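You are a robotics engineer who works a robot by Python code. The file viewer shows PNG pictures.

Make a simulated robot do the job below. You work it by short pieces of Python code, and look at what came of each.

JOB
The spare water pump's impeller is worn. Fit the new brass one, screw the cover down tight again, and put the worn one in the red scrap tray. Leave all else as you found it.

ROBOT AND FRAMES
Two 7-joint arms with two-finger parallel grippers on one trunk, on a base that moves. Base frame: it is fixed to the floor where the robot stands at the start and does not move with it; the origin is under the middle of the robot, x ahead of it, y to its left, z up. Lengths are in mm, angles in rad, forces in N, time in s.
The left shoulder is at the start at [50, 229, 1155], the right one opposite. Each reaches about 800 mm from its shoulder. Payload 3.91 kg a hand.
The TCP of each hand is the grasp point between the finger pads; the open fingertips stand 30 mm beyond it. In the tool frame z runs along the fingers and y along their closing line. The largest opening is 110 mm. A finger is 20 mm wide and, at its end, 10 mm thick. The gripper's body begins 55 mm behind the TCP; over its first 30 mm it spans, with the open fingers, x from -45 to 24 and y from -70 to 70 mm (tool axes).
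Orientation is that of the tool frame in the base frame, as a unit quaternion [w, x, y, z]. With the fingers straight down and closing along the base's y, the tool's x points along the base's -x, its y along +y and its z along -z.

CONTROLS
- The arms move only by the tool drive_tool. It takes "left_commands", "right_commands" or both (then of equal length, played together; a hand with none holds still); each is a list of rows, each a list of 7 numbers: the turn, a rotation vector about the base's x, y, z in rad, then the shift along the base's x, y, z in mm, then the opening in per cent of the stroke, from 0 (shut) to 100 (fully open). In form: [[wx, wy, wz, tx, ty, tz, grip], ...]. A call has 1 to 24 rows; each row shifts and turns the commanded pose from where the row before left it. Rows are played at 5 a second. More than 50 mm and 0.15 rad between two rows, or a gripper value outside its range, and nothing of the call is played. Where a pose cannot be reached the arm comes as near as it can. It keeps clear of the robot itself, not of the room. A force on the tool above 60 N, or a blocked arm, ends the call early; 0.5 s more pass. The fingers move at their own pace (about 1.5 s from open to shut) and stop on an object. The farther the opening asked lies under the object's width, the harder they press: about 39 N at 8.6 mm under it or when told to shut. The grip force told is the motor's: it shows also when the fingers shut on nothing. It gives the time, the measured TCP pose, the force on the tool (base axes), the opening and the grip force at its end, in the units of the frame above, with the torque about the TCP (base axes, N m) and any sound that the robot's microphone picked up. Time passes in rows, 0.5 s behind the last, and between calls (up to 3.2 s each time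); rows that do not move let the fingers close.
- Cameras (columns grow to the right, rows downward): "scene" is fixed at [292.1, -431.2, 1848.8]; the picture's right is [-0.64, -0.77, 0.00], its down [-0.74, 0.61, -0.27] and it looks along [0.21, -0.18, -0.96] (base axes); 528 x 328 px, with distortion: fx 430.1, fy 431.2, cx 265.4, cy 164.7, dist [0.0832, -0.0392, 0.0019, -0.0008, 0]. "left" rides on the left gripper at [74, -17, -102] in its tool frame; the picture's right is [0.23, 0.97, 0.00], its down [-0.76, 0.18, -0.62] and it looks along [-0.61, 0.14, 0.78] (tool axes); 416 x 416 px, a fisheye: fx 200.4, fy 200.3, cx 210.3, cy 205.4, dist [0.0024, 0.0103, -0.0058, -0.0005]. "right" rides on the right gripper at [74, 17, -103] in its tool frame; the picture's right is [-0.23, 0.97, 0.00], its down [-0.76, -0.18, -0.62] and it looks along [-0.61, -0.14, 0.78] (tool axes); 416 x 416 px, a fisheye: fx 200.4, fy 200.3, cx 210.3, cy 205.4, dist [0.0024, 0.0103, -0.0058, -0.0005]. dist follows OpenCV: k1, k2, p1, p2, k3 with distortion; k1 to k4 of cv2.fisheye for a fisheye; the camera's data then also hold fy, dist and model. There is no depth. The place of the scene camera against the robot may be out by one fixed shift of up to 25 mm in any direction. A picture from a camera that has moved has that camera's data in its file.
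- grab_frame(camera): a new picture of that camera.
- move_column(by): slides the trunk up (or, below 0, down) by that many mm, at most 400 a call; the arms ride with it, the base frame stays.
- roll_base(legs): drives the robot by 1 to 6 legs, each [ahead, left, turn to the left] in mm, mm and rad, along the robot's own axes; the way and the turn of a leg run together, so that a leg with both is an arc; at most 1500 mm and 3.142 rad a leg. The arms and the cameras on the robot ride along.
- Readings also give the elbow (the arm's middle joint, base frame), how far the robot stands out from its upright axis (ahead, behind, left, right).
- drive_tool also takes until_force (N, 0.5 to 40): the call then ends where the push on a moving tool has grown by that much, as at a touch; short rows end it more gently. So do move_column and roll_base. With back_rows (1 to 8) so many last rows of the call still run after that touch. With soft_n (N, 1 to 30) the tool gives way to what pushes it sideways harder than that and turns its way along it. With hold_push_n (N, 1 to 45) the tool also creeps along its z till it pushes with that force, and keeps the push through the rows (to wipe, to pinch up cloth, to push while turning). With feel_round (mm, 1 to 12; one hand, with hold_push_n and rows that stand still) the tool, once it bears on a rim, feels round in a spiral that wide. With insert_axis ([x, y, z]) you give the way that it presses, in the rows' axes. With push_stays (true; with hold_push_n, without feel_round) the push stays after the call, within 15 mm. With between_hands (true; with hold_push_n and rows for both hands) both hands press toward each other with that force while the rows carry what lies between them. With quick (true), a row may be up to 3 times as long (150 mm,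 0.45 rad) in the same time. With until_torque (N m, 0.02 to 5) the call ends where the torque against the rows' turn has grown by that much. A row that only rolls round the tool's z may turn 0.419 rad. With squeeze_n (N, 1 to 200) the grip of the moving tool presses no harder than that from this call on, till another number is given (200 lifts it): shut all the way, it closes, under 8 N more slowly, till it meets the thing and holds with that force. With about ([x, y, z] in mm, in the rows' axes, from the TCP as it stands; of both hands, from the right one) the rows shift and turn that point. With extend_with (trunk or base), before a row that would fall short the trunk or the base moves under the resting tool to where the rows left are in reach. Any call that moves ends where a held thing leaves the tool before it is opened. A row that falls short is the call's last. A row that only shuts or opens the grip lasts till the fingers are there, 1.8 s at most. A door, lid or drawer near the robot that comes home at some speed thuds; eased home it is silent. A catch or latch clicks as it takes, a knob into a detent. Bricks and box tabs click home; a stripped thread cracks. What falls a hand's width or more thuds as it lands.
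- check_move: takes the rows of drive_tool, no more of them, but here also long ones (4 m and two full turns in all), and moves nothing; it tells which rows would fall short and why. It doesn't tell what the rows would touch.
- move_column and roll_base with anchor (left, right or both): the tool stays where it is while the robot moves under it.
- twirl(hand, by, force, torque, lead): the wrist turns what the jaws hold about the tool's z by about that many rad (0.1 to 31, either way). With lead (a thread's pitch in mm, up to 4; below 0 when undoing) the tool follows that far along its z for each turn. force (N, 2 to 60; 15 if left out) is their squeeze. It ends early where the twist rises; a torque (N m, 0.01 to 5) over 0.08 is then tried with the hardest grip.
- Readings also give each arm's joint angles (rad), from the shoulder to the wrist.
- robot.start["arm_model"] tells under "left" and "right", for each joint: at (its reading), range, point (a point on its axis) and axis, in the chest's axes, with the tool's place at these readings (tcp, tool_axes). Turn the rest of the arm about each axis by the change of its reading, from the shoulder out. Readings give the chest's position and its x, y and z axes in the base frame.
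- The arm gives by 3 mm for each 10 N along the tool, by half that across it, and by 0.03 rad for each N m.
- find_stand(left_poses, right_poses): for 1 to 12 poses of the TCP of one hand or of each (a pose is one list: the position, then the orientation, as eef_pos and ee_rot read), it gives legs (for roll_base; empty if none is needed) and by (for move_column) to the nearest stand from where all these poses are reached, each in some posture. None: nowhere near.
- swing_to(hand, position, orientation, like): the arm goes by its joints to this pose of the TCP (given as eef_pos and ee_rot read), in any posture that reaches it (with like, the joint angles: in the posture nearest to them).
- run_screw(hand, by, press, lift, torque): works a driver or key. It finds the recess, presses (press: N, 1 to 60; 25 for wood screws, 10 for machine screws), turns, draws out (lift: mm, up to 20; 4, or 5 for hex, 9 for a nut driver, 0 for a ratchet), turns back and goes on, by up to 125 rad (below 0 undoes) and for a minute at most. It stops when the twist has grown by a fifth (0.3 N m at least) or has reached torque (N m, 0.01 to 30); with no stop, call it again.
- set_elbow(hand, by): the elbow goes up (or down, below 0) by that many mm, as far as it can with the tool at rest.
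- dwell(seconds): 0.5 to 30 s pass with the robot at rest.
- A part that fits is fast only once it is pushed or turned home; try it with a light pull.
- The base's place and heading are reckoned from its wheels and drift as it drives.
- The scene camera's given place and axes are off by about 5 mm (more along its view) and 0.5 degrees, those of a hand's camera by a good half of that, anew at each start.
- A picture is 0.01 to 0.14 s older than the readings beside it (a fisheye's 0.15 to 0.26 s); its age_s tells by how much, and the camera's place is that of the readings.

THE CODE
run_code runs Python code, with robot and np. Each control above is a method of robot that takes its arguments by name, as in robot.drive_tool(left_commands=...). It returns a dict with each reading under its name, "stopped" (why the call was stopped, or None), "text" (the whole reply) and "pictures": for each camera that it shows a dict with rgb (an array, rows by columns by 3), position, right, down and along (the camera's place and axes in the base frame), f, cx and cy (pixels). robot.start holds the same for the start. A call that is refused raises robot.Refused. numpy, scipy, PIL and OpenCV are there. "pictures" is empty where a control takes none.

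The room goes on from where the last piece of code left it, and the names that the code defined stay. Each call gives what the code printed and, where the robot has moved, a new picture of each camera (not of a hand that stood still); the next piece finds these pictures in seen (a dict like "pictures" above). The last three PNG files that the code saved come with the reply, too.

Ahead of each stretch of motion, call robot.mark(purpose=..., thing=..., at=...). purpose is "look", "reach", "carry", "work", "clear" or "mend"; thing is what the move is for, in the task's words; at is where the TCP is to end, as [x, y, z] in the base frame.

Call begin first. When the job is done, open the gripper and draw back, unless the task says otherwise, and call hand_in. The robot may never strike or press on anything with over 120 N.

Request:
begin()

```text
The code runs in /workdir/runs/start0.
clock: 0.0
left_eef_pos: [352.8, -7.7, 1083.3]
left_ee_rot: [0.001, 0.0, 1.0, 0.0]
left_contact_force: [-0.4, 0.2, -0.1]
left_ft_torque: [0.01, -0.02, -0.01]
left_opening: 109.9
left_finger_force: 0.1
left_joint angles: [1.733, 0.246, -1.354, 1.84, -1.349, 1.772, -1.51]
left_elbow: [350.2, 285.5, 1209.8]
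right_eef_pos: [134.6, -480.1, 1127.5]
right_ee_rot: [0.0, 0.0, 1.0, -0.001]
right_contact_force: [0.2, -0.3, 0.0]
right_ft_torque: [0.01, 0.01, -0.01]
right_opening: 110.2
right_finger_force: 0.1
right_joint angles: [1.806, 0.115, 1.038, 2.21, 1.072, 1.812, 0.691]
right_elbow: [344.1, -283.0, 1236.4]
trunk travel left (down, up): [-375.0, 128.0]
robot x, y, heading: [0.0, 2.0, -0.001]
stands out: [413.0, 295.0, 341.0, 550.0]
chest position: [0.2, -0.3, 1154.8]
chest axes: [[1.0, 0.0, 0.0], [0.0, 1.0, 0.0], [0.0, 0.0, 1.0]]
at 0 s; pictures: scene, right, left
```

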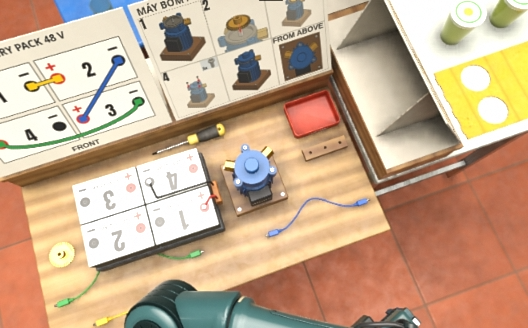

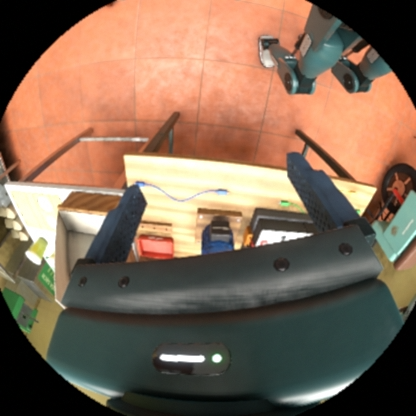

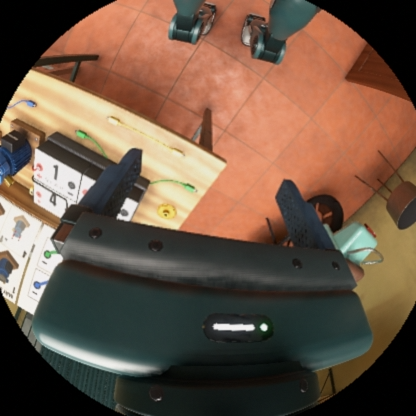

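```python
import numpy as np, cv2
from PIL import Image
s=robot.start
print(s.keys())
for k,v in s['pictures'].items():
    print(k,{a:(b if a!='rgb' else b.shape) for a,b in v.items()})
print(s['arm_model'])
im=Image.fromarray(s['pictures']['scene']['rgb'])
im.resize((1584,984),Image.LANCZOS).save('scene_big.png')
im.crop((120,0,350,130)).resize((1610,910),Image.LANCZOS).save('poster.png')
im.crop((140,80,370,250)).resize((1380,1020),Image.LANCZOS).save('pump.png')
```

```text
dict_keys(['stopped', 'text', 'clock', 'left_eef_pos', 'left_ee_rot', 'left_contact_force', 'left_ft_torque', 'left_opening', 'left_finger_force', 'left_joint angles', 'left_elbow', 'right_eef_pos', 'right_ee_rot', 'right_contact_force', 'right_ft_torque', 'right_opening', 'right_finger_force', 'right_joint angles', 'right_elbow', 'trunk travel left (down, up)', 'robot x, y, heading', 'stands out', 'chest position', 'chest axes', 'pictures', 'arm_model'])
scene {'position': array([ 292.1, -431.2, 1848.8]), 'right': array([-0.6385, -0.7696,  0.    ]), 'down': array([-0.7401,  0.614 , -0.2743]), 'along': array([ 0.2111, -0.1752, -0.9616]), 'f': 430.1, 'cx': 265.4, 'cy': 164.7, 'fy': 431.2, 'dist': array([ 0.0832, -0.0392,  0.0019, -0.0008,  0.    ]), 'model': 'radial', 'age_s': 0.077, 'rgb': (328, 528, 3)}
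right {'position': array([  58.8, -462.4, 1229.4]), 'right': array([ 0.2261,  0.9741, -0.0019]), 'down': array([ 0.7625, -0.1758,  0.6227]), 'along': array([ 0.6062, -0.1422, -0.7825]), 'f': 200.4, 'cx': 210.3, 'cy': 205.4, 'fy': 200.3, 'dist': array([ 0.0024,  0.0103, -0.0058, -0.0005]), 'model': 'fisheye', 'age_s': 0.232, 'rgb': (416, 416, 3)}
left {'position': array([ 279.1,  -26.6, 1185.4]), 'right': array([-0.2272,  0.9738, -0.0012]), 'down': array([0.76  , 0.1781, 0.625 ]), 'along': array([ 0.6089,  0.1412, -0.7806]), 'f': 200.4, 'cx': 210.3, 'cy': 205.4, 'fy': 200.3, 'dist': array([ 0.0024,  0.0103, -0.0058, -0.0005]), 'model': 'fisheye', 'age_s': 0.211, 'rgb': (416, 416, 3)}
{'left': {'at': [1.73346, 0.24609, -1.35525, 1.83905, -1.34879, 1.77151, -1.50936], 'range': [[-1.15192, 2.96706], [-0.40143, 2.56563], [-2.56563, 2.56563], [0.03491, 2.51327], [-2.86234, 2.86234], [-2.00713, 2.00713], [-3.00197, 3.00197]], 'point': [[50.0, 164.6, 0.0], [50.0, 229.0, 0.0], [139.0, 251.7, 14.6], [350.7, 285.6, 53.7], [364.4, 191.3, 77.2], [352.0, -8.2, 117.8], [352.1, -8.2, 62.8]], 'axis': [[0.0, -1.0, 0.0], [-0.162, 0.0, 0.9868], [-0.9571, -0.2436, -0.1571], [0.2097, -0.2075, -0.9555], [0.0606, 0.9781, -0.1991], [0.9981, -0.0614, 0.0019], [-0.0019, -0.0002, 1.0]], 'slides': [False, False, False, False, False, False, False], 'tcp': [352.4, -8.2, -72.2], 'tool_axes': [[-1.0, 0.0, -0.0019], [0.0, 1.0, 0.0002], [0.0019, 0.0002, -1.0]]}, 'right': {'at': [1.80676, 0.11589, 1.03917, 2.20906, 1.07111, 1.81078, 0.69028], 'range': [[-1.15192, 2.96706], [-0.40143, 2.56563], [-2.56563, 2.56563], [0.03491, 2.51327], [-2.86234, 2.86234], [-2.00713, 2.00713], [-3.00197, 3.00197]], 'point': [[50.0, -164.6, 0.0], [50.0, -229.0, 0.0], [139.8, -239.8, 21.6], [345.1, -282.0, 81.4], [286.2, -353.4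, 113.6], [133.5, -479.7, 162.3], [133.5, -479.8, 107.3]], 'axis': [[0.0, -1.0, 0.0], [0.2338, 0.0, -0.9723], [0.9658, -0.1157, 0.2322], [0.1445, -0.5035, -0.8518], [-0.7484, -0.6187, 0.2388], [0.6374, -0.7706, 0.0011], [-0.0001, -0.0016, -1.0]], 'slides': [False, False, False, False, False, False, False], 'tcp': [133.5, -480.0, -27.7], 'tool_axes': [[-1.0, -0.0008, 0.0001], [-0.0008, 1.0, -0.0016], [-0.0001, -0.0016, -1.0]]}}
at 0 s; pictures: scene_big.png, poster.png, pump.png
```

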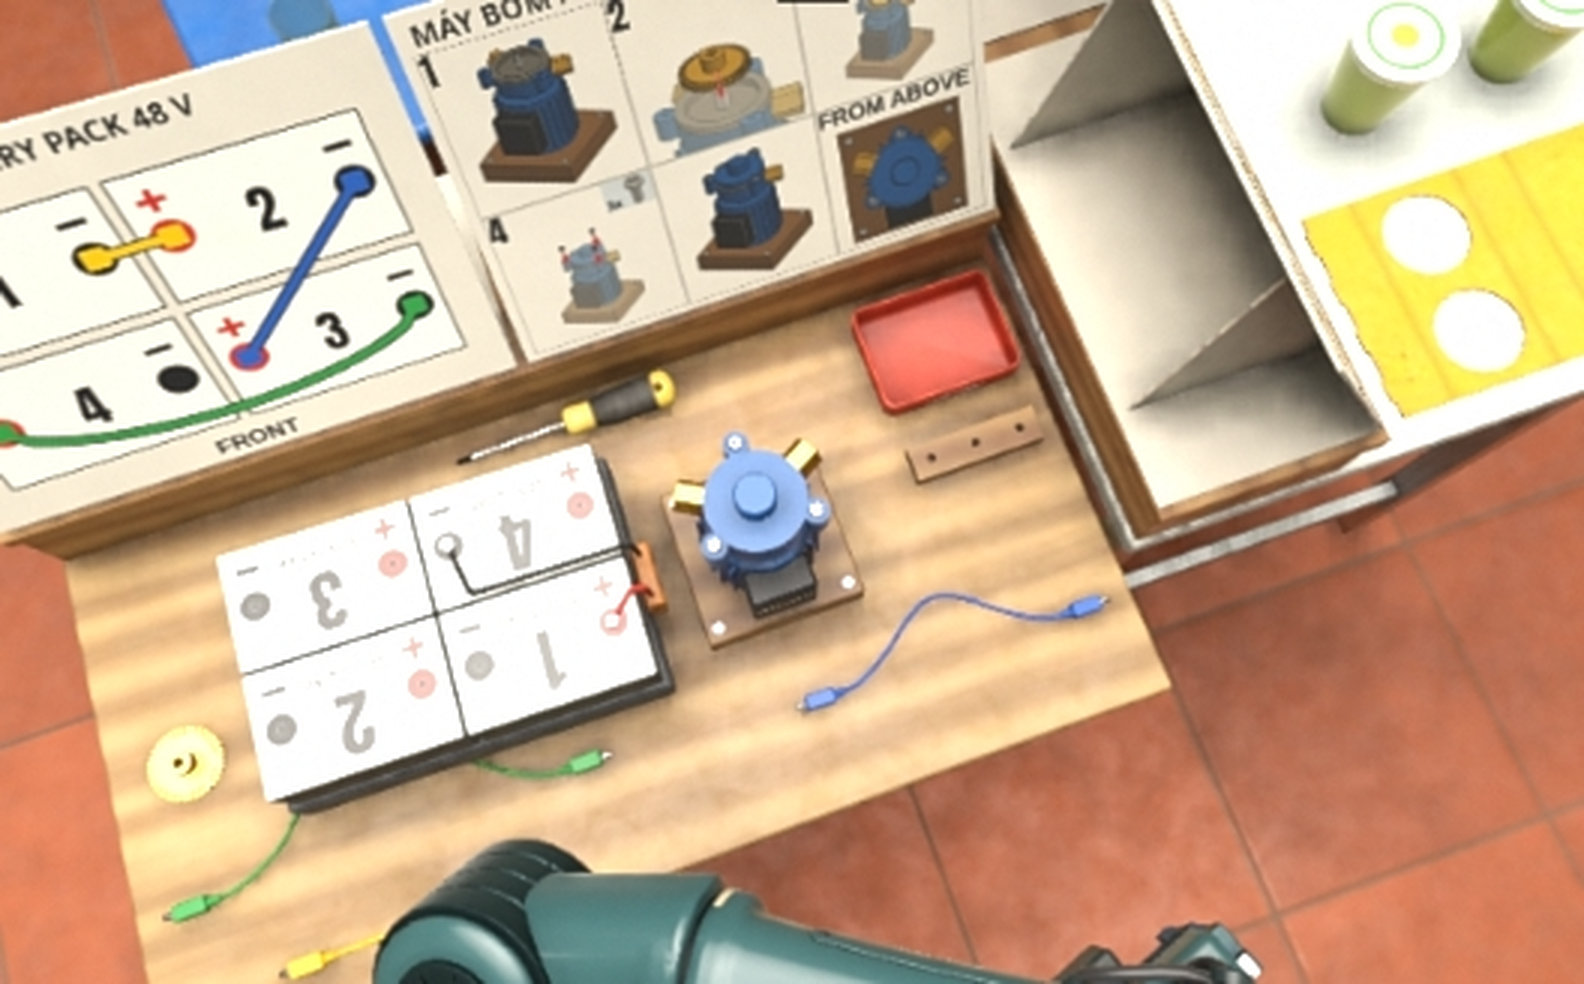

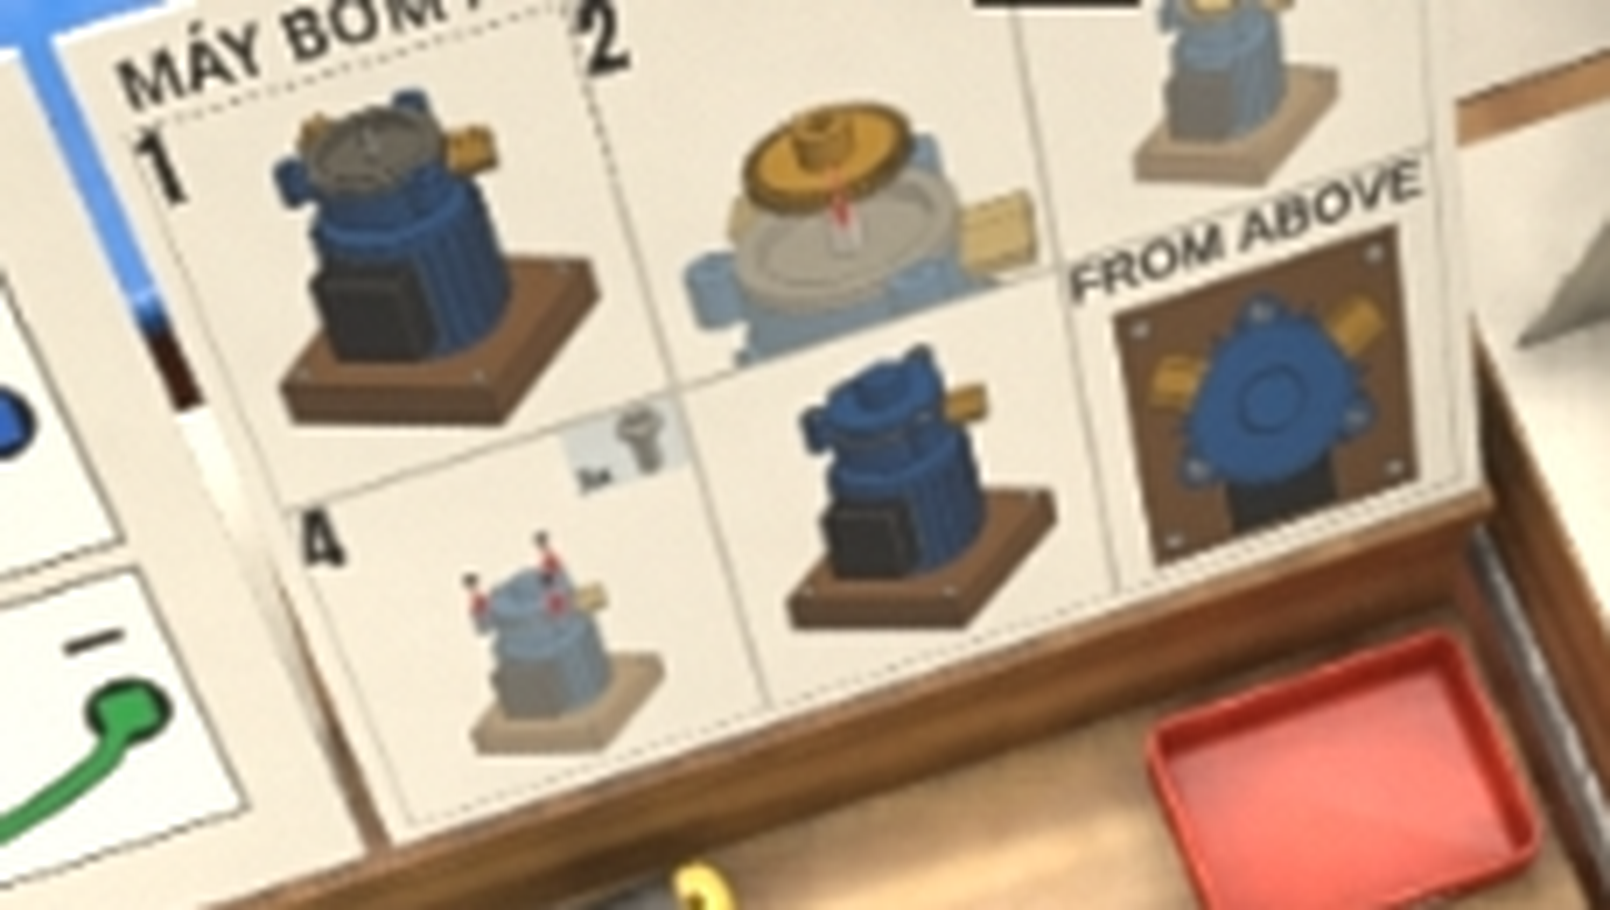

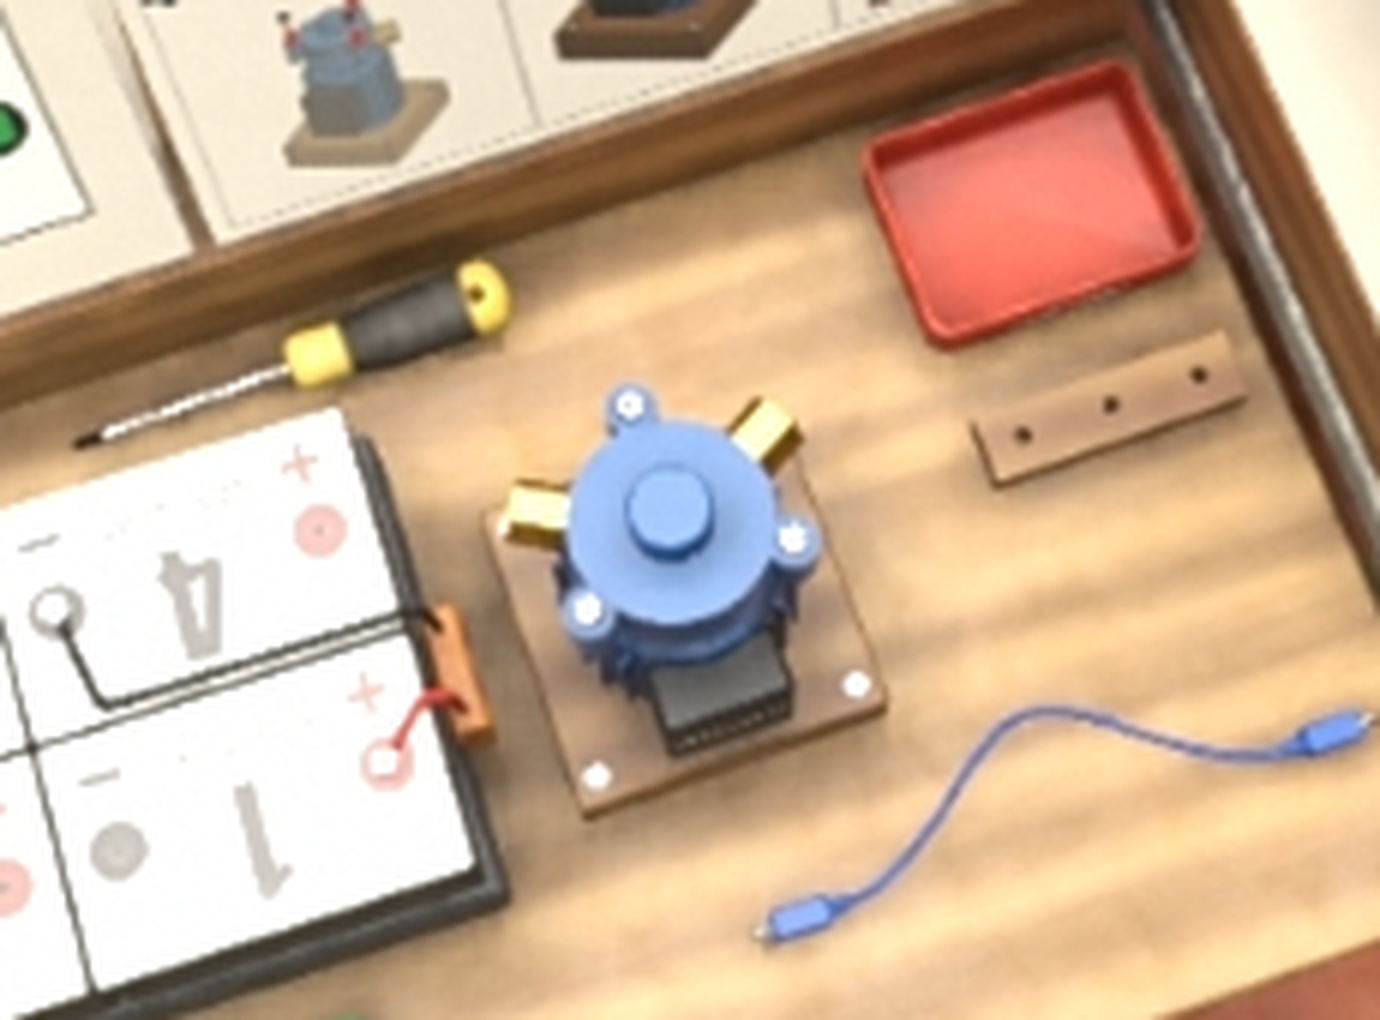

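```python
from scipy.spatial.transform import Rotation as Rot
def Rcam(p): return np.array([p['right'],p['down'],p['along']]).T
def ray(p,u,v):
    K=np.array([[p['f'],0,p['cx']],[0,p.get('fy',p['f']),p['cy']],[0,0,1.]])
    pt=np.array([[[u,v]]],float)
    if p['model']=='fisheye':
        x=(u-p['cx'])/p['f'];y=(v-p['cy'])/p['fy'];td=np.hypot(x,y);th=td;k=p['dist']
        for i in range(30):
            th=td/(1+k[0]*th**2+k[1]*th**4+k[2]*th**6+k[3]*th**8)
        d=np.array([x/td*np.sin(th),y/td*np.sin(th),np.cos(th)]) if td>1e-9 else np.array([0,0,1.])
    else:
        n=cv2.undistortPoints(pt,K,np.array(p['dist']))[0,0]
        d=np.array([n[0],n[1],1.])
    d=Rcam(p)@d
    return np.array(p['position'],float),d/np.linalg.norm(d)
def proj(p,X):
    X=np.atleast_2d(np.array(X,float))
    c=(X-np.array(p['position']))@Rcam(p)
    k=p['dist']
    if p['model']=='fisheye':
        r=np.hypot(c[:,0],c[:,1]);th=np.arctan2(r,c[:,2])
        td=th*(1+k[0]*th**2+k[1]*th**4+k[2]*th**6+k[3]*th**8)
        x=c[:,0]/np.maximum(r,1e-9)*td;y=c[:,1]/np.maximum(r,1e-9)*td
    else:
        a=c[:,0]/c[:,2];b=c[:,1]/c[:,2];r2=a*a+b*b
        f=1+k[0]*r2+k[1]*r2*r2+k[4]*r2**3
        x=a*f+2*k[2]*a*b+k[3]*(r2+2*a*a);y=b*f+k[2]*(r2+2*b*b)+2*k[3]*a*b
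    return np.stack([p['f']*x+p['cx'],p['fy']*y+p['cy']],1)
def onz(p,u,v,z):
    o,d=ray(p,u,v);return o+d*(z-o[2])/d[2]
def tri(rays):
    A=np.zeros((3,3));b=np.zeros(3)
    for o,d in rays:
        M=np.eye(3)-np.outer(d,d);A+=M;b+=M@o
    X=np.linalg.solve(A,b)
    return X,[round(float(np.linalg.norm(np.cross(X-o,d))),1) for o,d in rays]
def crop(p,box,name,sc=None,grid=True):
    x0,y0,x1,y1=box
    if sc is None: sc=int(1100/max(x1-x0,y1-y0))
    a=np.array(Image.fromarray(p['rgb']).crop(box).resize(((x1-x0)*sc,(y1-y0)*sc),Image.BICUBIC)).copy()
    if grid:
        st=10 if max(x1-x0,y1-y0)<=160 else 20
        for x in range((x0//st+1)*st,x1,st):
            X=int((x-x0+.5)*sc);cv2.line(a,(X,0),(X,10),(0,255,0),1);cv2.putText(a,str(x),(X-12,24),0,.4,(0,255,0),1)
        for y in range((y0//st+1)*st,y1,st):
            Y=int((y-y0+.5)*sc);cv2.line(a,(0,Y),(10,Y),(0,255,0),1);cv2.putText(a,str(y),(12,Y+4),0,.4,(0,255,0),1)
    Image.fromarray(a).save(name);return sc
np.set_printoptions(precision=2,suppress=True)
P0=s['pictures']
print(crop(P0['right'],(110,140,330,280),'r.png'))
print(crop(P0['left'],(0,60,240,300),'l.png'))
```

```text
5
4
at 0 s; pictures: r.png, l.png
```

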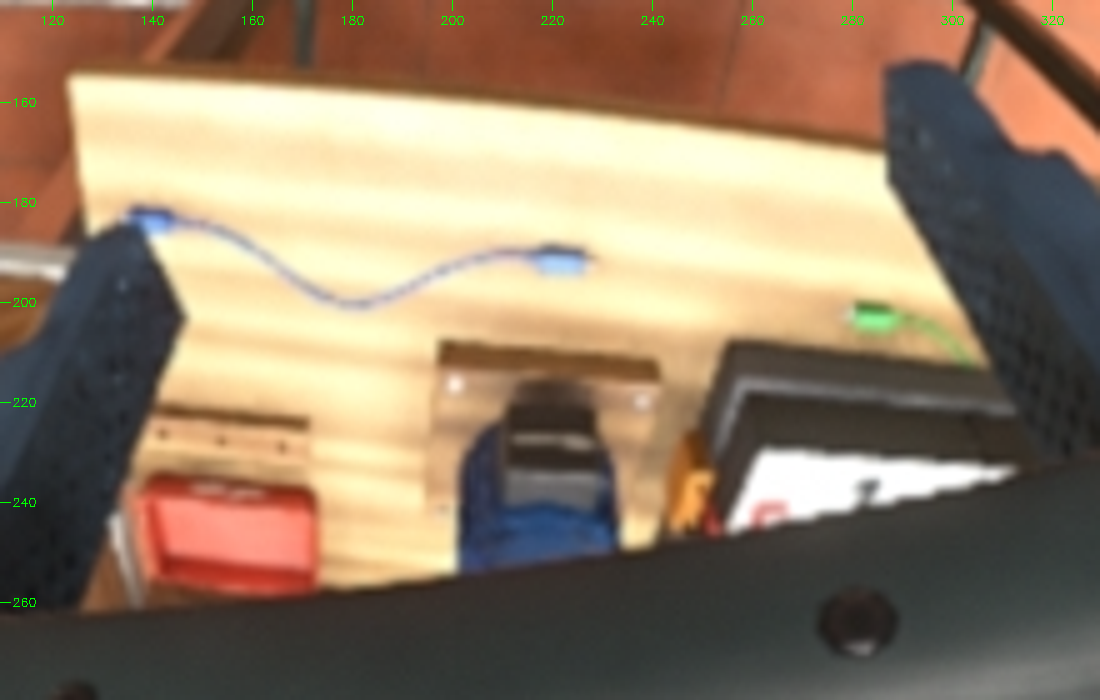

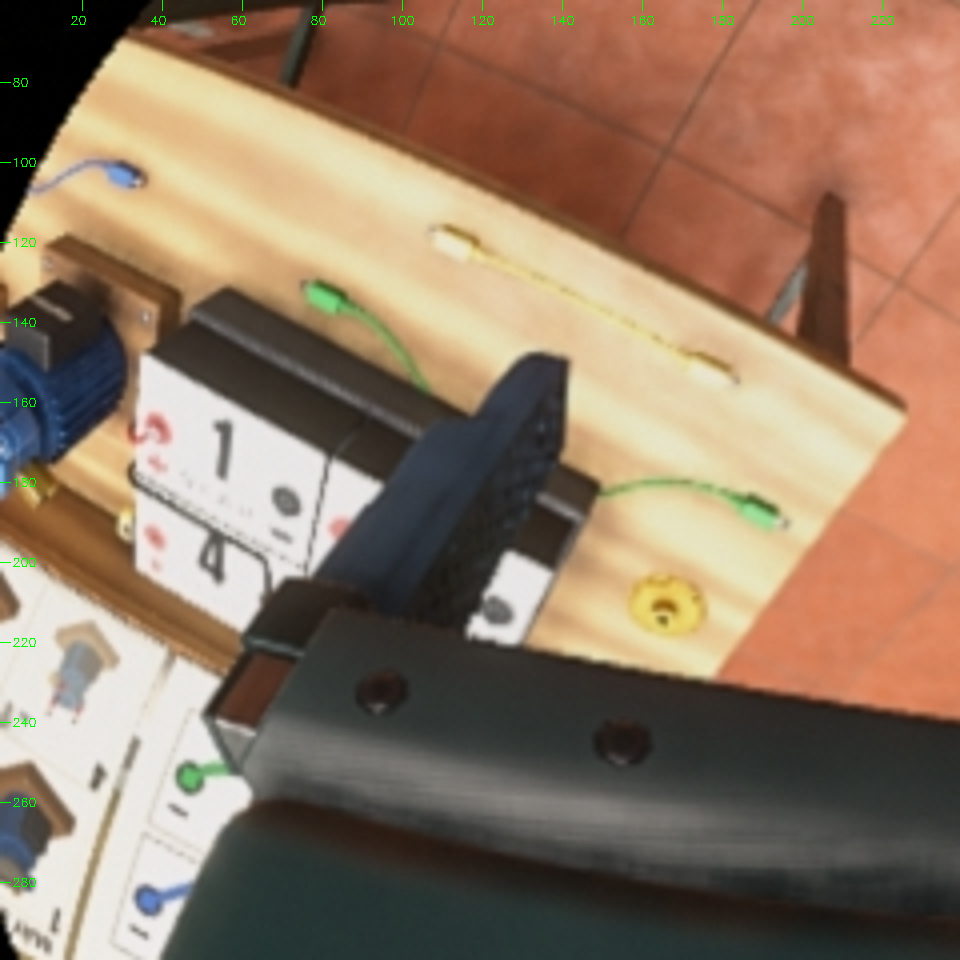

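```python
S,Rr,L=P0['scene'],P0['right'],P0['left']
def sb(x,y): return ((x+.5)/3-.5,(y+.5)/3-.5)
def pc(x,y): return (140+(x+.5)/6-.5,80+(y+.5)/6-.5)
def rc(x,y): return (110+(x+.5)/5-.5,140+(y+.5)/5-.5)
def lc(x,y): return ((x+.5)/4-.5,60+(y+.5)/4-.5)
pts={
'blueplugL':[(S,pc(800,918)),(Rr,rc(561,262)),(L,lc(122,175))],
'blueplugR':[(S,pc(1330,738)),(Rr,rc(150,220))],
'greenplug':[(S,sb(586,763)),(Rr,rc(874,316)),(L,lc(326,296))],
'greenplug2':[(S,sb(190,908)),(L,lc(760,512))],
'tablecorner':[(S,sb(1169,687)),(Rr,rc(69,76))],
'basescrewL':[(S,pc(596,775)),(Rr,rc(642,401)),(L,lc(146,317))],
'basescrewR':[(S,pc(856,684)),(Rr,rc(455,384))],
'hole1':[(S,pc(1023,435)),(Rr,rc(283,446))],
'hole2':[(S,pc(1110,404)),(Rr,rc(222,441))],
'hole3':[(S,pc(1199,374)),(Rr,rc(163,434))],
'imp':[(S,sb(184,764)),(L,lc(667,604))],
'batcorner':[(S,pc(476,866)),(Rr,rc(762,450)),(L,lc(140,355))],
'yplug':[(S,sb(305,965)),(L,lc(712,368))],
}
for k,v in pts.items():
    print(k,*tri([ray(p,*uv) for p,uv in v]), tri([ray(p,*uv) for p,uv in v[1:]]) if len(v)==3 else '')
```

```text
blueplugL [ 389.27 -518.11  740.47] [15.6, 13.0, 4.4] (array([ 388.27, -505.08,  748.11]), [1.9, 1.9])
blueplugR [ 302.69 -747.95  744.7 ] [11.6, 11.6] 
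greenplug [ 471.05 -330.58  744.  ] [18.0, 13.5, 6.8] (array([ 468.28, -318.73,  751.85]), [2.2, 2.2])
greenplug2 [598.22 -18.99 701.93] [8.7, 8.7] 
tablecorner [ 207.56 -765.63  723.6 ] [9.4, 9.4] 
basescrewL [ 488.82 -486.64  763.22] [16.9, 13.5, 5.7] (array([ 486.63, -473.52,  770.27]), [2.7, 2.7])
basescrewR [ 442.9  -596.65  778.22] [13.9, 13.9] 
hole1 [ 485.98 -729.84  759.75] [13.4, 13.4] 
hole2 [ 472.83 -770.07  759.18] [12.7, 12.7] 
hole3 [ 458.95 -810.69  757.56] [12.6, 12.6] 
imp [700.98 -77.26 702.85] [8.3, 8.3] 
batcorner [ 478.14 -422.74  834.08] [17.5, 13.5, 6.0] (array([ 476.86, -410.06,  839.58]), [1.6, 1.6])
yplug [500.34 -66.89 691.27] [5.2, 5.2]
at 0 s; pictures: none, as the robot has not moved
```

```python
from scipy.optimize import least_squares
import copy
def adj(p,t,w):
    q=dict(p);q['position']=np.array(p['position'])+t
    R=Rot.from_rotvec(w).as_matrix()
    for a in('right','down','along'): q[a]=R@np.array(p[a])
    return q
names=list(pts)
X0=np.array([tri([ray(p,*uv) for p,uv in pts[k]])[0] for k in names])
def cams(x):
    return {id(S):adj(S,x[0:3],x[3:6]),id(Rr):adj(Rr,x[6:9],x[9:12]),id(L):adj(L,x[12:15],x[15:18])}
def res(x):
    c=cams(x);X=x[18:].reshape(-1,3);r=[]
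    for i,k in enumerate(names):
        for p,uv in pts[k]: r+=list((proj(c[id(p)],X[i])[0]-uv)/0.5)
    r+=list(x[0:3]/15)+list(x[3:6]/0.007)+list(x[6:9]/2)+list(x[9:12]/0.005)+list(x[12:15]/2)+list(x[15:18]/0.005)
    zi=[X[names.index(k)][2] for k in('blueplugL','blueplugR','greenplug','greenplug2','yplug')]
    r+=list((np.array(zi)-np.mean(zi))/1)
    return np.array(r)
o=least_squares(res,np.r_[np.zeros(18),X0.ravel()],x_scale='jac')
print(o.cost,o.x[:18].reshape(6,3)*[[1],[1000],[1],[1000],[1],[1000]])
for k,X in zip(names,o.x[18:].reshape(-1,3)):print(k,X)
c=cams(o.x);S2,R2,L2=c[id(S)],c[id(Rr)],c[id(L)]
```

```text
8.753209235445704 [[ 6.85 27.93  3.22]
 [-2.94  5.71  9.7 ]
 [ 0.13 -0.57 -1.88]
 [-0.58  3.48 -1.58]
 [-0.25  0.08  1.82]
 [-0.45 -4.08 -4.85]]
blueplugL [ 386.02 -506.73  748.72]
blueplugR [ 301.17 -733.94  748.77]
greenplug [ 468.39 -321.88  749.01]
greenplug2 [577.19 -15.46 748.84]
tablecorner [ 206.08 -748.23  736.22]
basescrewL [ 484.77 -475.73  770.23]
basescrewR [ 445.27 -585.74  770.54]
hole1 [ 487.29 -718.6   754.84]
hole2 [ 473.59 -758.34  755.52]
hole3 [ 459.26 -798.57  755.02]
imp [677.45 -69.07 744.14]
batcorner [ 474.83 -412.49  839.68]
yplug [482.53 -61.24 748.57]
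at 0 s; pictures: none, as the robot has not moved
```

```python
def topview(p,z,x0,x1,y0,y1,sc,name,step=50,marks=[]):
    # image: up=+x, left=+y
    xs=np.arange(x1,x0,-1/sc);ys=np.arange(y1,y0,-1/sc)
    XX,YY=np.meshgrid(xs,ys,indexing='ij')
    uv=proj(p,np.stack([XX.ravel(),YY.ravel(),np.full(XX.size,z)],1)).reshape(*XX.shape,2).astype(np.float32)
    a=cv2.remap(np.ascontiguousarray(p['rgb']),uv[...,0],uv[...,1],cv2.INTER_CUBIC)
    raw=a.copy()
    if step:
      for x in np.arange(np.ceil(x0/step)*step,x1,step):
        r=int((x1-x)*sc);cv2.putText(a,'%g'%x,(2,r+4),0,.45,(0,255,0),1)
        for y in np.arange(np.ceil(y0/step)*step,y1,step):
            cc=int((y1-y)*sc);cv2.drawMarker(a,(cc,r),(0,200,0),cv2.MARKER_CROSS,5,1)
      for y in np.arange(np.ceil(y0/step)*step,y1,step):
        cc=int((y1-y)*sc);cv2.putText(a,'%g'%y,(cc-14,12),0,.45,(0,255,0),1)
    for m in marks: cv2.drawMarker(a,(int((y1-m[1])*sc),int((x1-m[0])*sc)),(255,0,255),cv2.MARKER_CROSS,11,1)
    if name: Image.fromarray(a).save(name)
    return raw
_=topview(S2,742,150,950,-1000,100,1.3,'top.png')
for z in (880,900,920):
    print(z,[onz(S2,*pc(*q),z) for q in[(631,405),(793,538),(587,609),(668,509)]])
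for q in [(78,443),(290,370),(345,350),(470,295),(510,288)]: print(onz(S2,*pc(*q),756))
```

```text
880 [array([ 572.89, -570.33,  880.  ]), array([ 490.43, -585.64,  880.  ]), array([ 518.7 , -505.74,  880.  ]), array([ 530.32, -555.07,  880.  ])]
900 [array([ 567.25, -566.89,  900.  ]), array([ 486.49, -581.89,  900.  ]), array([ 514.17, -503.63,  900.  ]), array([ 525.56, -551.95,  900.  ])]
920 [array([ 561.61, -563.46,  920.  ]), array([ 482.55, -578.14,  920.  ]), array([ 509.65, -501.52,  920.  ]), array([ 520.8 , -548.83,  920.  ])]
[ 747.32 -391.35  756.  ]
[ 716.32 -483.67  756.  ]
[ 708.53 -508.29  756.  ]
[ 694.25 -567.59  756.  ]
[ 685.6  -583.64  756.  ]
at 0 s; pictures: top.png
```

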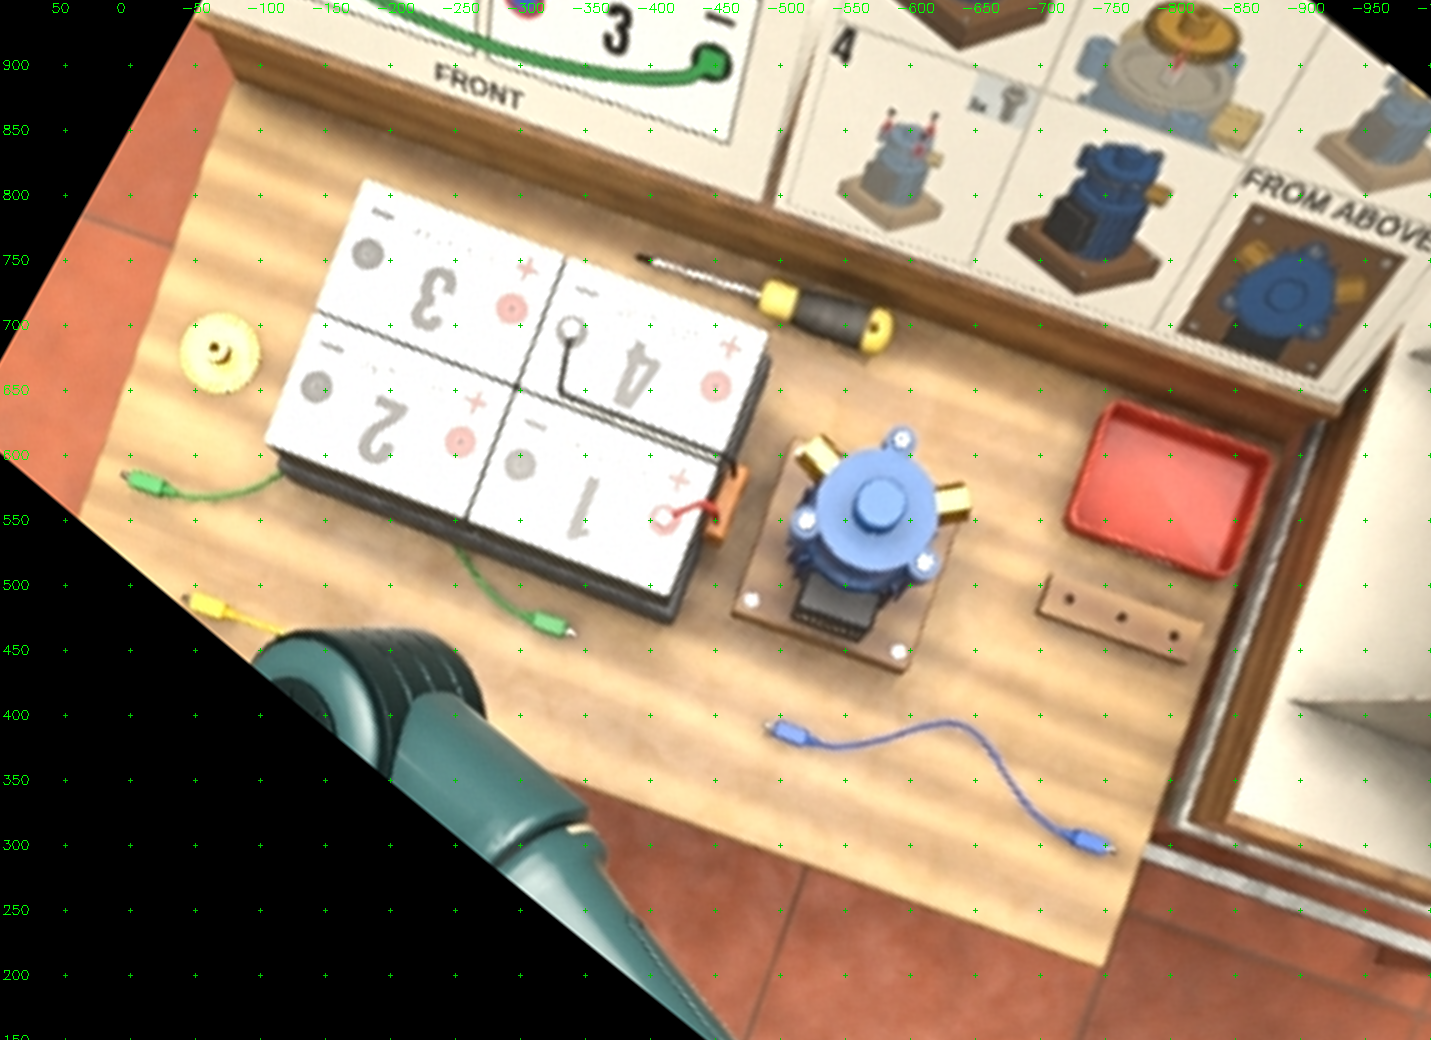

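```python
crop(Rr,(240,0,400,120),'r.png');crop(L,(150,0,330,90),'l.png')
crop(L,(0,130,130,330),'l2.png')
```

```text
at 0 s; pictures: r.png, l.png, l2.png
```

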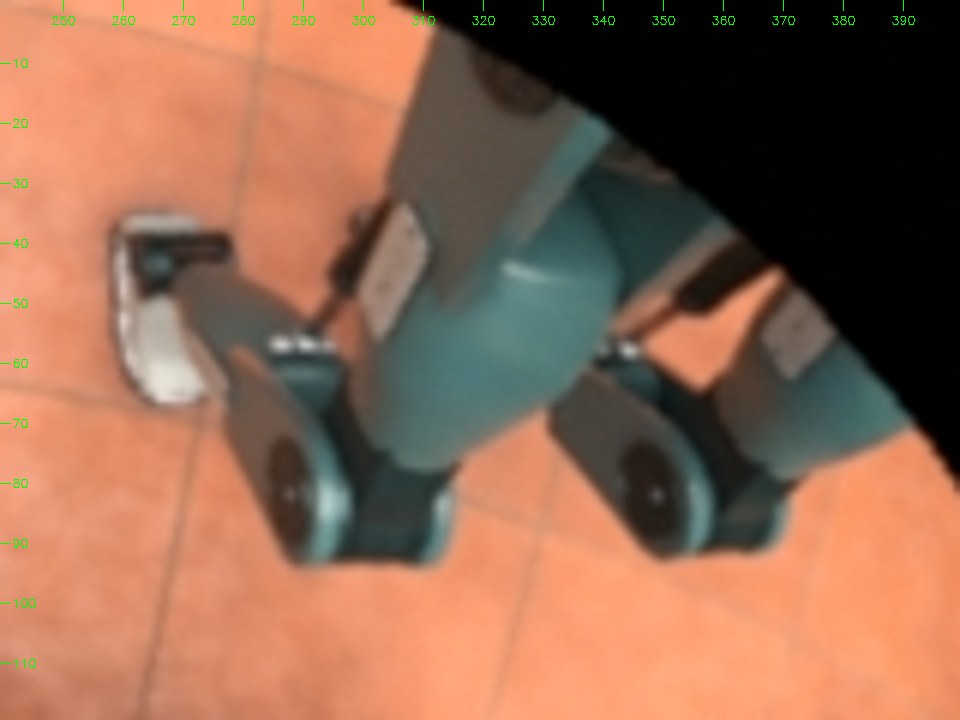

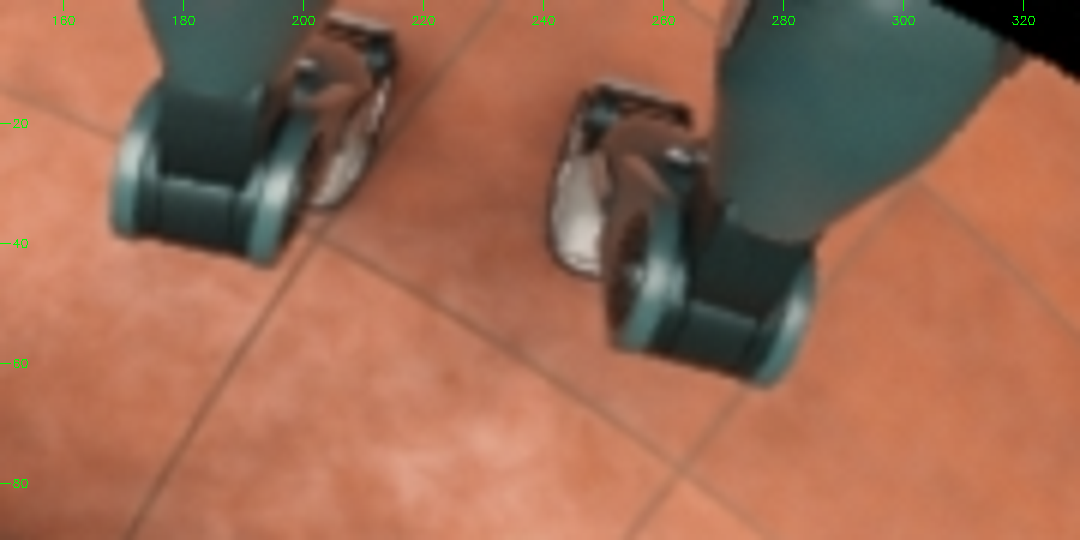

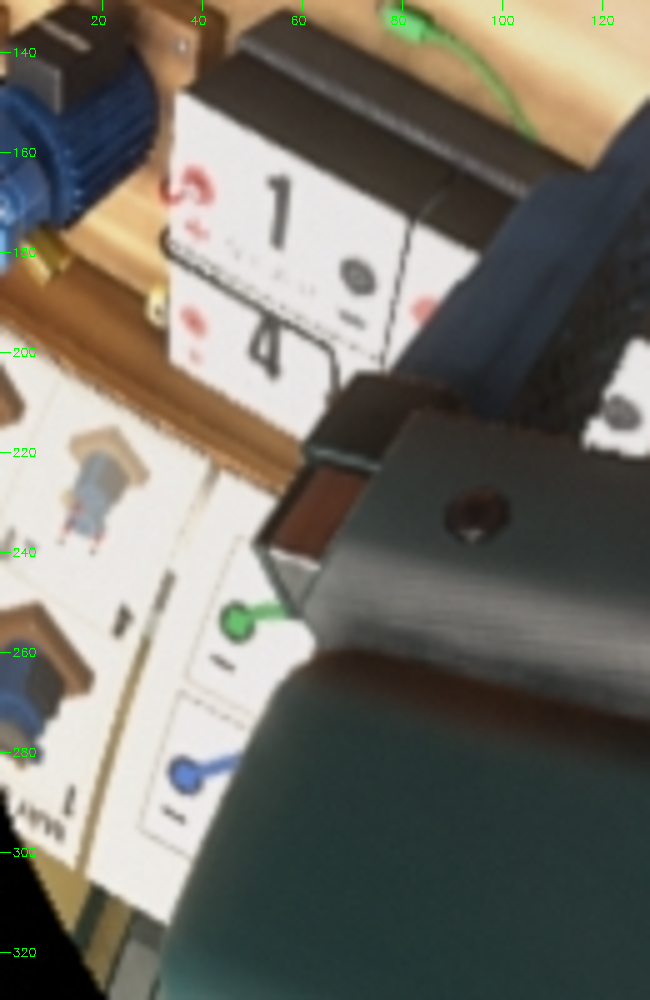

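```python
def T(*a): return tri([ray(p,*uv) for p,uv in a])
print('kneeR',T((R2,(301,91)),(L2,(182,39))))
print('kneeL',T((R2,(359,88)),(L2,(266,58))))
print('toeR',onz(R2,268,66,10))
ang=np.radians(-19.5)
U=np.array([np.cos(ang),np.sin(ang),0]);V=np.array([-np.sin(ang),np.cos(ang),0]);Z=np.array([0,0,1.])
def uvz(X): return np.array([X@U,X@V,X[2]])
def B(u,v,z): return U*u+V*v+Z*z
def l2(x,y): return ((x+.5)/5-.5,130+(y+.5)/5-.5)
for n,a,b in [('green',sb(413,305),l2(236,621)),('blue',sb(355,181),l2(185,775)),('4',sb(498,230),l2(123,621)),('gapbottom',sb(522,362),l2(216,463)),('port',pc(510,512),l2(57,268)),('screw',pc(587,609),l2(3,207)),('batfar',pc(339,408),l2(172,365))]:
    X,e=T((S2,a),(L2,b));print(n,X,uvz(X),e)
for n,q in [('front',sb(1169,687)),('front2',sb(680,865)),('backL',sb(68,558)),('backR',sb(985,262)),('back mid',sb(640,358)),('left',sb(147,980))]:
    print(n,uvz(onz(S2,*q,742)))
for q in [(78,443),(290,370),(345,350),(470,295),(510,288)]: print(uvz(onz(S2,*pc(*q),756)))
for q in [sb(216,556),sb(589,447),sb(657,672),sb(265,800)]: print('bat',uvz(onz(S2,*q,840)))
```

```text
kneeR (array([ 186.69, -140.81,  462.81]), [4.9, 4.9])
kneeL (array([180.84, 146.06, 461.82]), [7.1, 7.1])
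toeR [  82.64 -134.86   10.  ]
green [ 808.37 -440.61  911.93] [ 909.08 -145.5   911.93] [2.1, 2.1]
blue [ 861.48 -459.77 1007.49] [ 965.54 -145.83 1007.49] [1.5, 1.5]
4 [ 802.68 -524.64  944.09] [ 931.77 -226.61  944.09] [1.0, 1.0]
gapbottom [ 751.66 -484.21  834.5 ] [ 870.18 -205.53  834.5 ] [2.0, 2.0]
port [ 566.65 -506.83  880.93] [ 703.33 -288.61  880.93] [1.4, 1.4]
screw [ 512.11 -503.44  904.93] [ 650.79 -303.61  904.93] [1.0, 1.0]
batfar [ 659.48 -482.84  839.85] [ 782.83 -235.01  839.85] [1.0, 1.0]
front [ 444.05 -633.91  742.  ]
front2 [ 445.6  -195.75  742.  ]
backL [866.92 217.24 742.  ]
backR [ 864.54 -634.51  742.  ]
back mid [ 880.98 -299.64  742.  ]
left [508.81 222.38 742.  ]
[ 835.09 -119.44  756.  ]
[ 836.68 -216.82  756.  ]
[ 837.56 -242.62  756.  ]
[ 843.89 -303.28  756.  ]
[ 841.09 -321.3   756.  ]
bat [790.57  67.11 840.  ]
bat [ 779.47 -234.75  840.  ]
bat [ 585.39 -230.63  840.  ]
bat [594.25  73.44 840.  ]
at 0 s; pictures: none, as the robot has not moved
```

```python
print('leg R foot',uvz(onz(R2,176,114,0)),'leg L foot',uvz(onz(R2,298,131,0)),uvz(onz(L2,207,109,0)),uvz(onz(L2,62,57,0)))
# gripper outline in tool frame from left cam
def q2R(q): return Rot.from_quat([q[1],q[2],q[3],q[0]]).as_matrix()
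def R2q(R):
    q=Rot.from_matrix(R).as_quat();return [q[3],q[0],q[1],q[2]]
Rt=q2R(s['left_ee_rot']);pt=np.array(s['left_eef_pos'])
for n,(u,v),zt in [('bodyL',(84,213),-55),('bodyR',(333,249),-55),('carrL',(53,239),-65),('tipL',(141,149),30),('tipL2',(130,149),30),('tipR',(280,181),30),('tipR2',(291,181),30),('wideL',(12,320),-100),('wideR',(372,300),-100)]:
    o_,d=ray(L,u,v);o_=Rt.T@(o_-pt);d=Rt.T@d;print(n,o_+d*(zt-o_[2])/d[2])
AM=s['arm_model']
def fk(hand,q):
    m=AM[hand];R=np.eye(3);t=np.zeros(3);P=[]
    for i in range(7):
        a=np.array(m['axis'][i]);a=a/np.linalg.norm(a);p=np.array(m['point'][i])
        P.append(R@p+t)
        Ri=Rot.from_rotvec(a*(q[i]-m['at'][i])).as_matrix()
        t=R@(p-Ri@p)+t;R=R@Ri
    return R@np.array(m['tcp'])+t,R@np.array(m['tool_axes']).T,np.array(P)
def ik(hand,p,R,q0=None,w=0.02):
    m=AM[hand];lo,hi=np.array(m['range']).T
    q0=np.array(m['at']) if q0 is None else np.array(q0)
    def f(q):
        a,b,_=fk(hand,q);return np.r_[(a-p)/10,Rot.from_matrix(b@R.T).as_rotvec()*20,w*(q-q0)]
    o=least_squares(f,np.clip(q0,lo+.06,hi-.06),bounds=(lo+.05,hi-.05),max_nfev=60)
    r=f(o.x);return o.x,np.linalg.norm(r[:3])*10,np.linalg.norm(r[3:6])/20
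crop(Rr,(0,90,200,330),'r.png')
```

```text
leg R foot [ 492.19 -599.76    0.  ] leg L foot [488.18 191.6    0.  ] [485.03 177.06   0.  ] [ 569.55 -851.45    0.  ]
bodyL [ 22.98 -53.98 -55.  ]
bodyR [ 25.17  47.82 -55.  ]
carrL [ 15.97 -64.94 -65.  ]
tipL [ 10.49 -56.16  30.  ]
tipL2 [  9.12 -64.8   30.  ]
tipR [ 7.89 53.73 30.  ]
tipR2 [10.41 63.08 30.  ]
wideL [  35.31  -49.46 -100.  ]
wideR [  68.14  -10.25 -100.  ]
at 0 s; pictures: r.png
```

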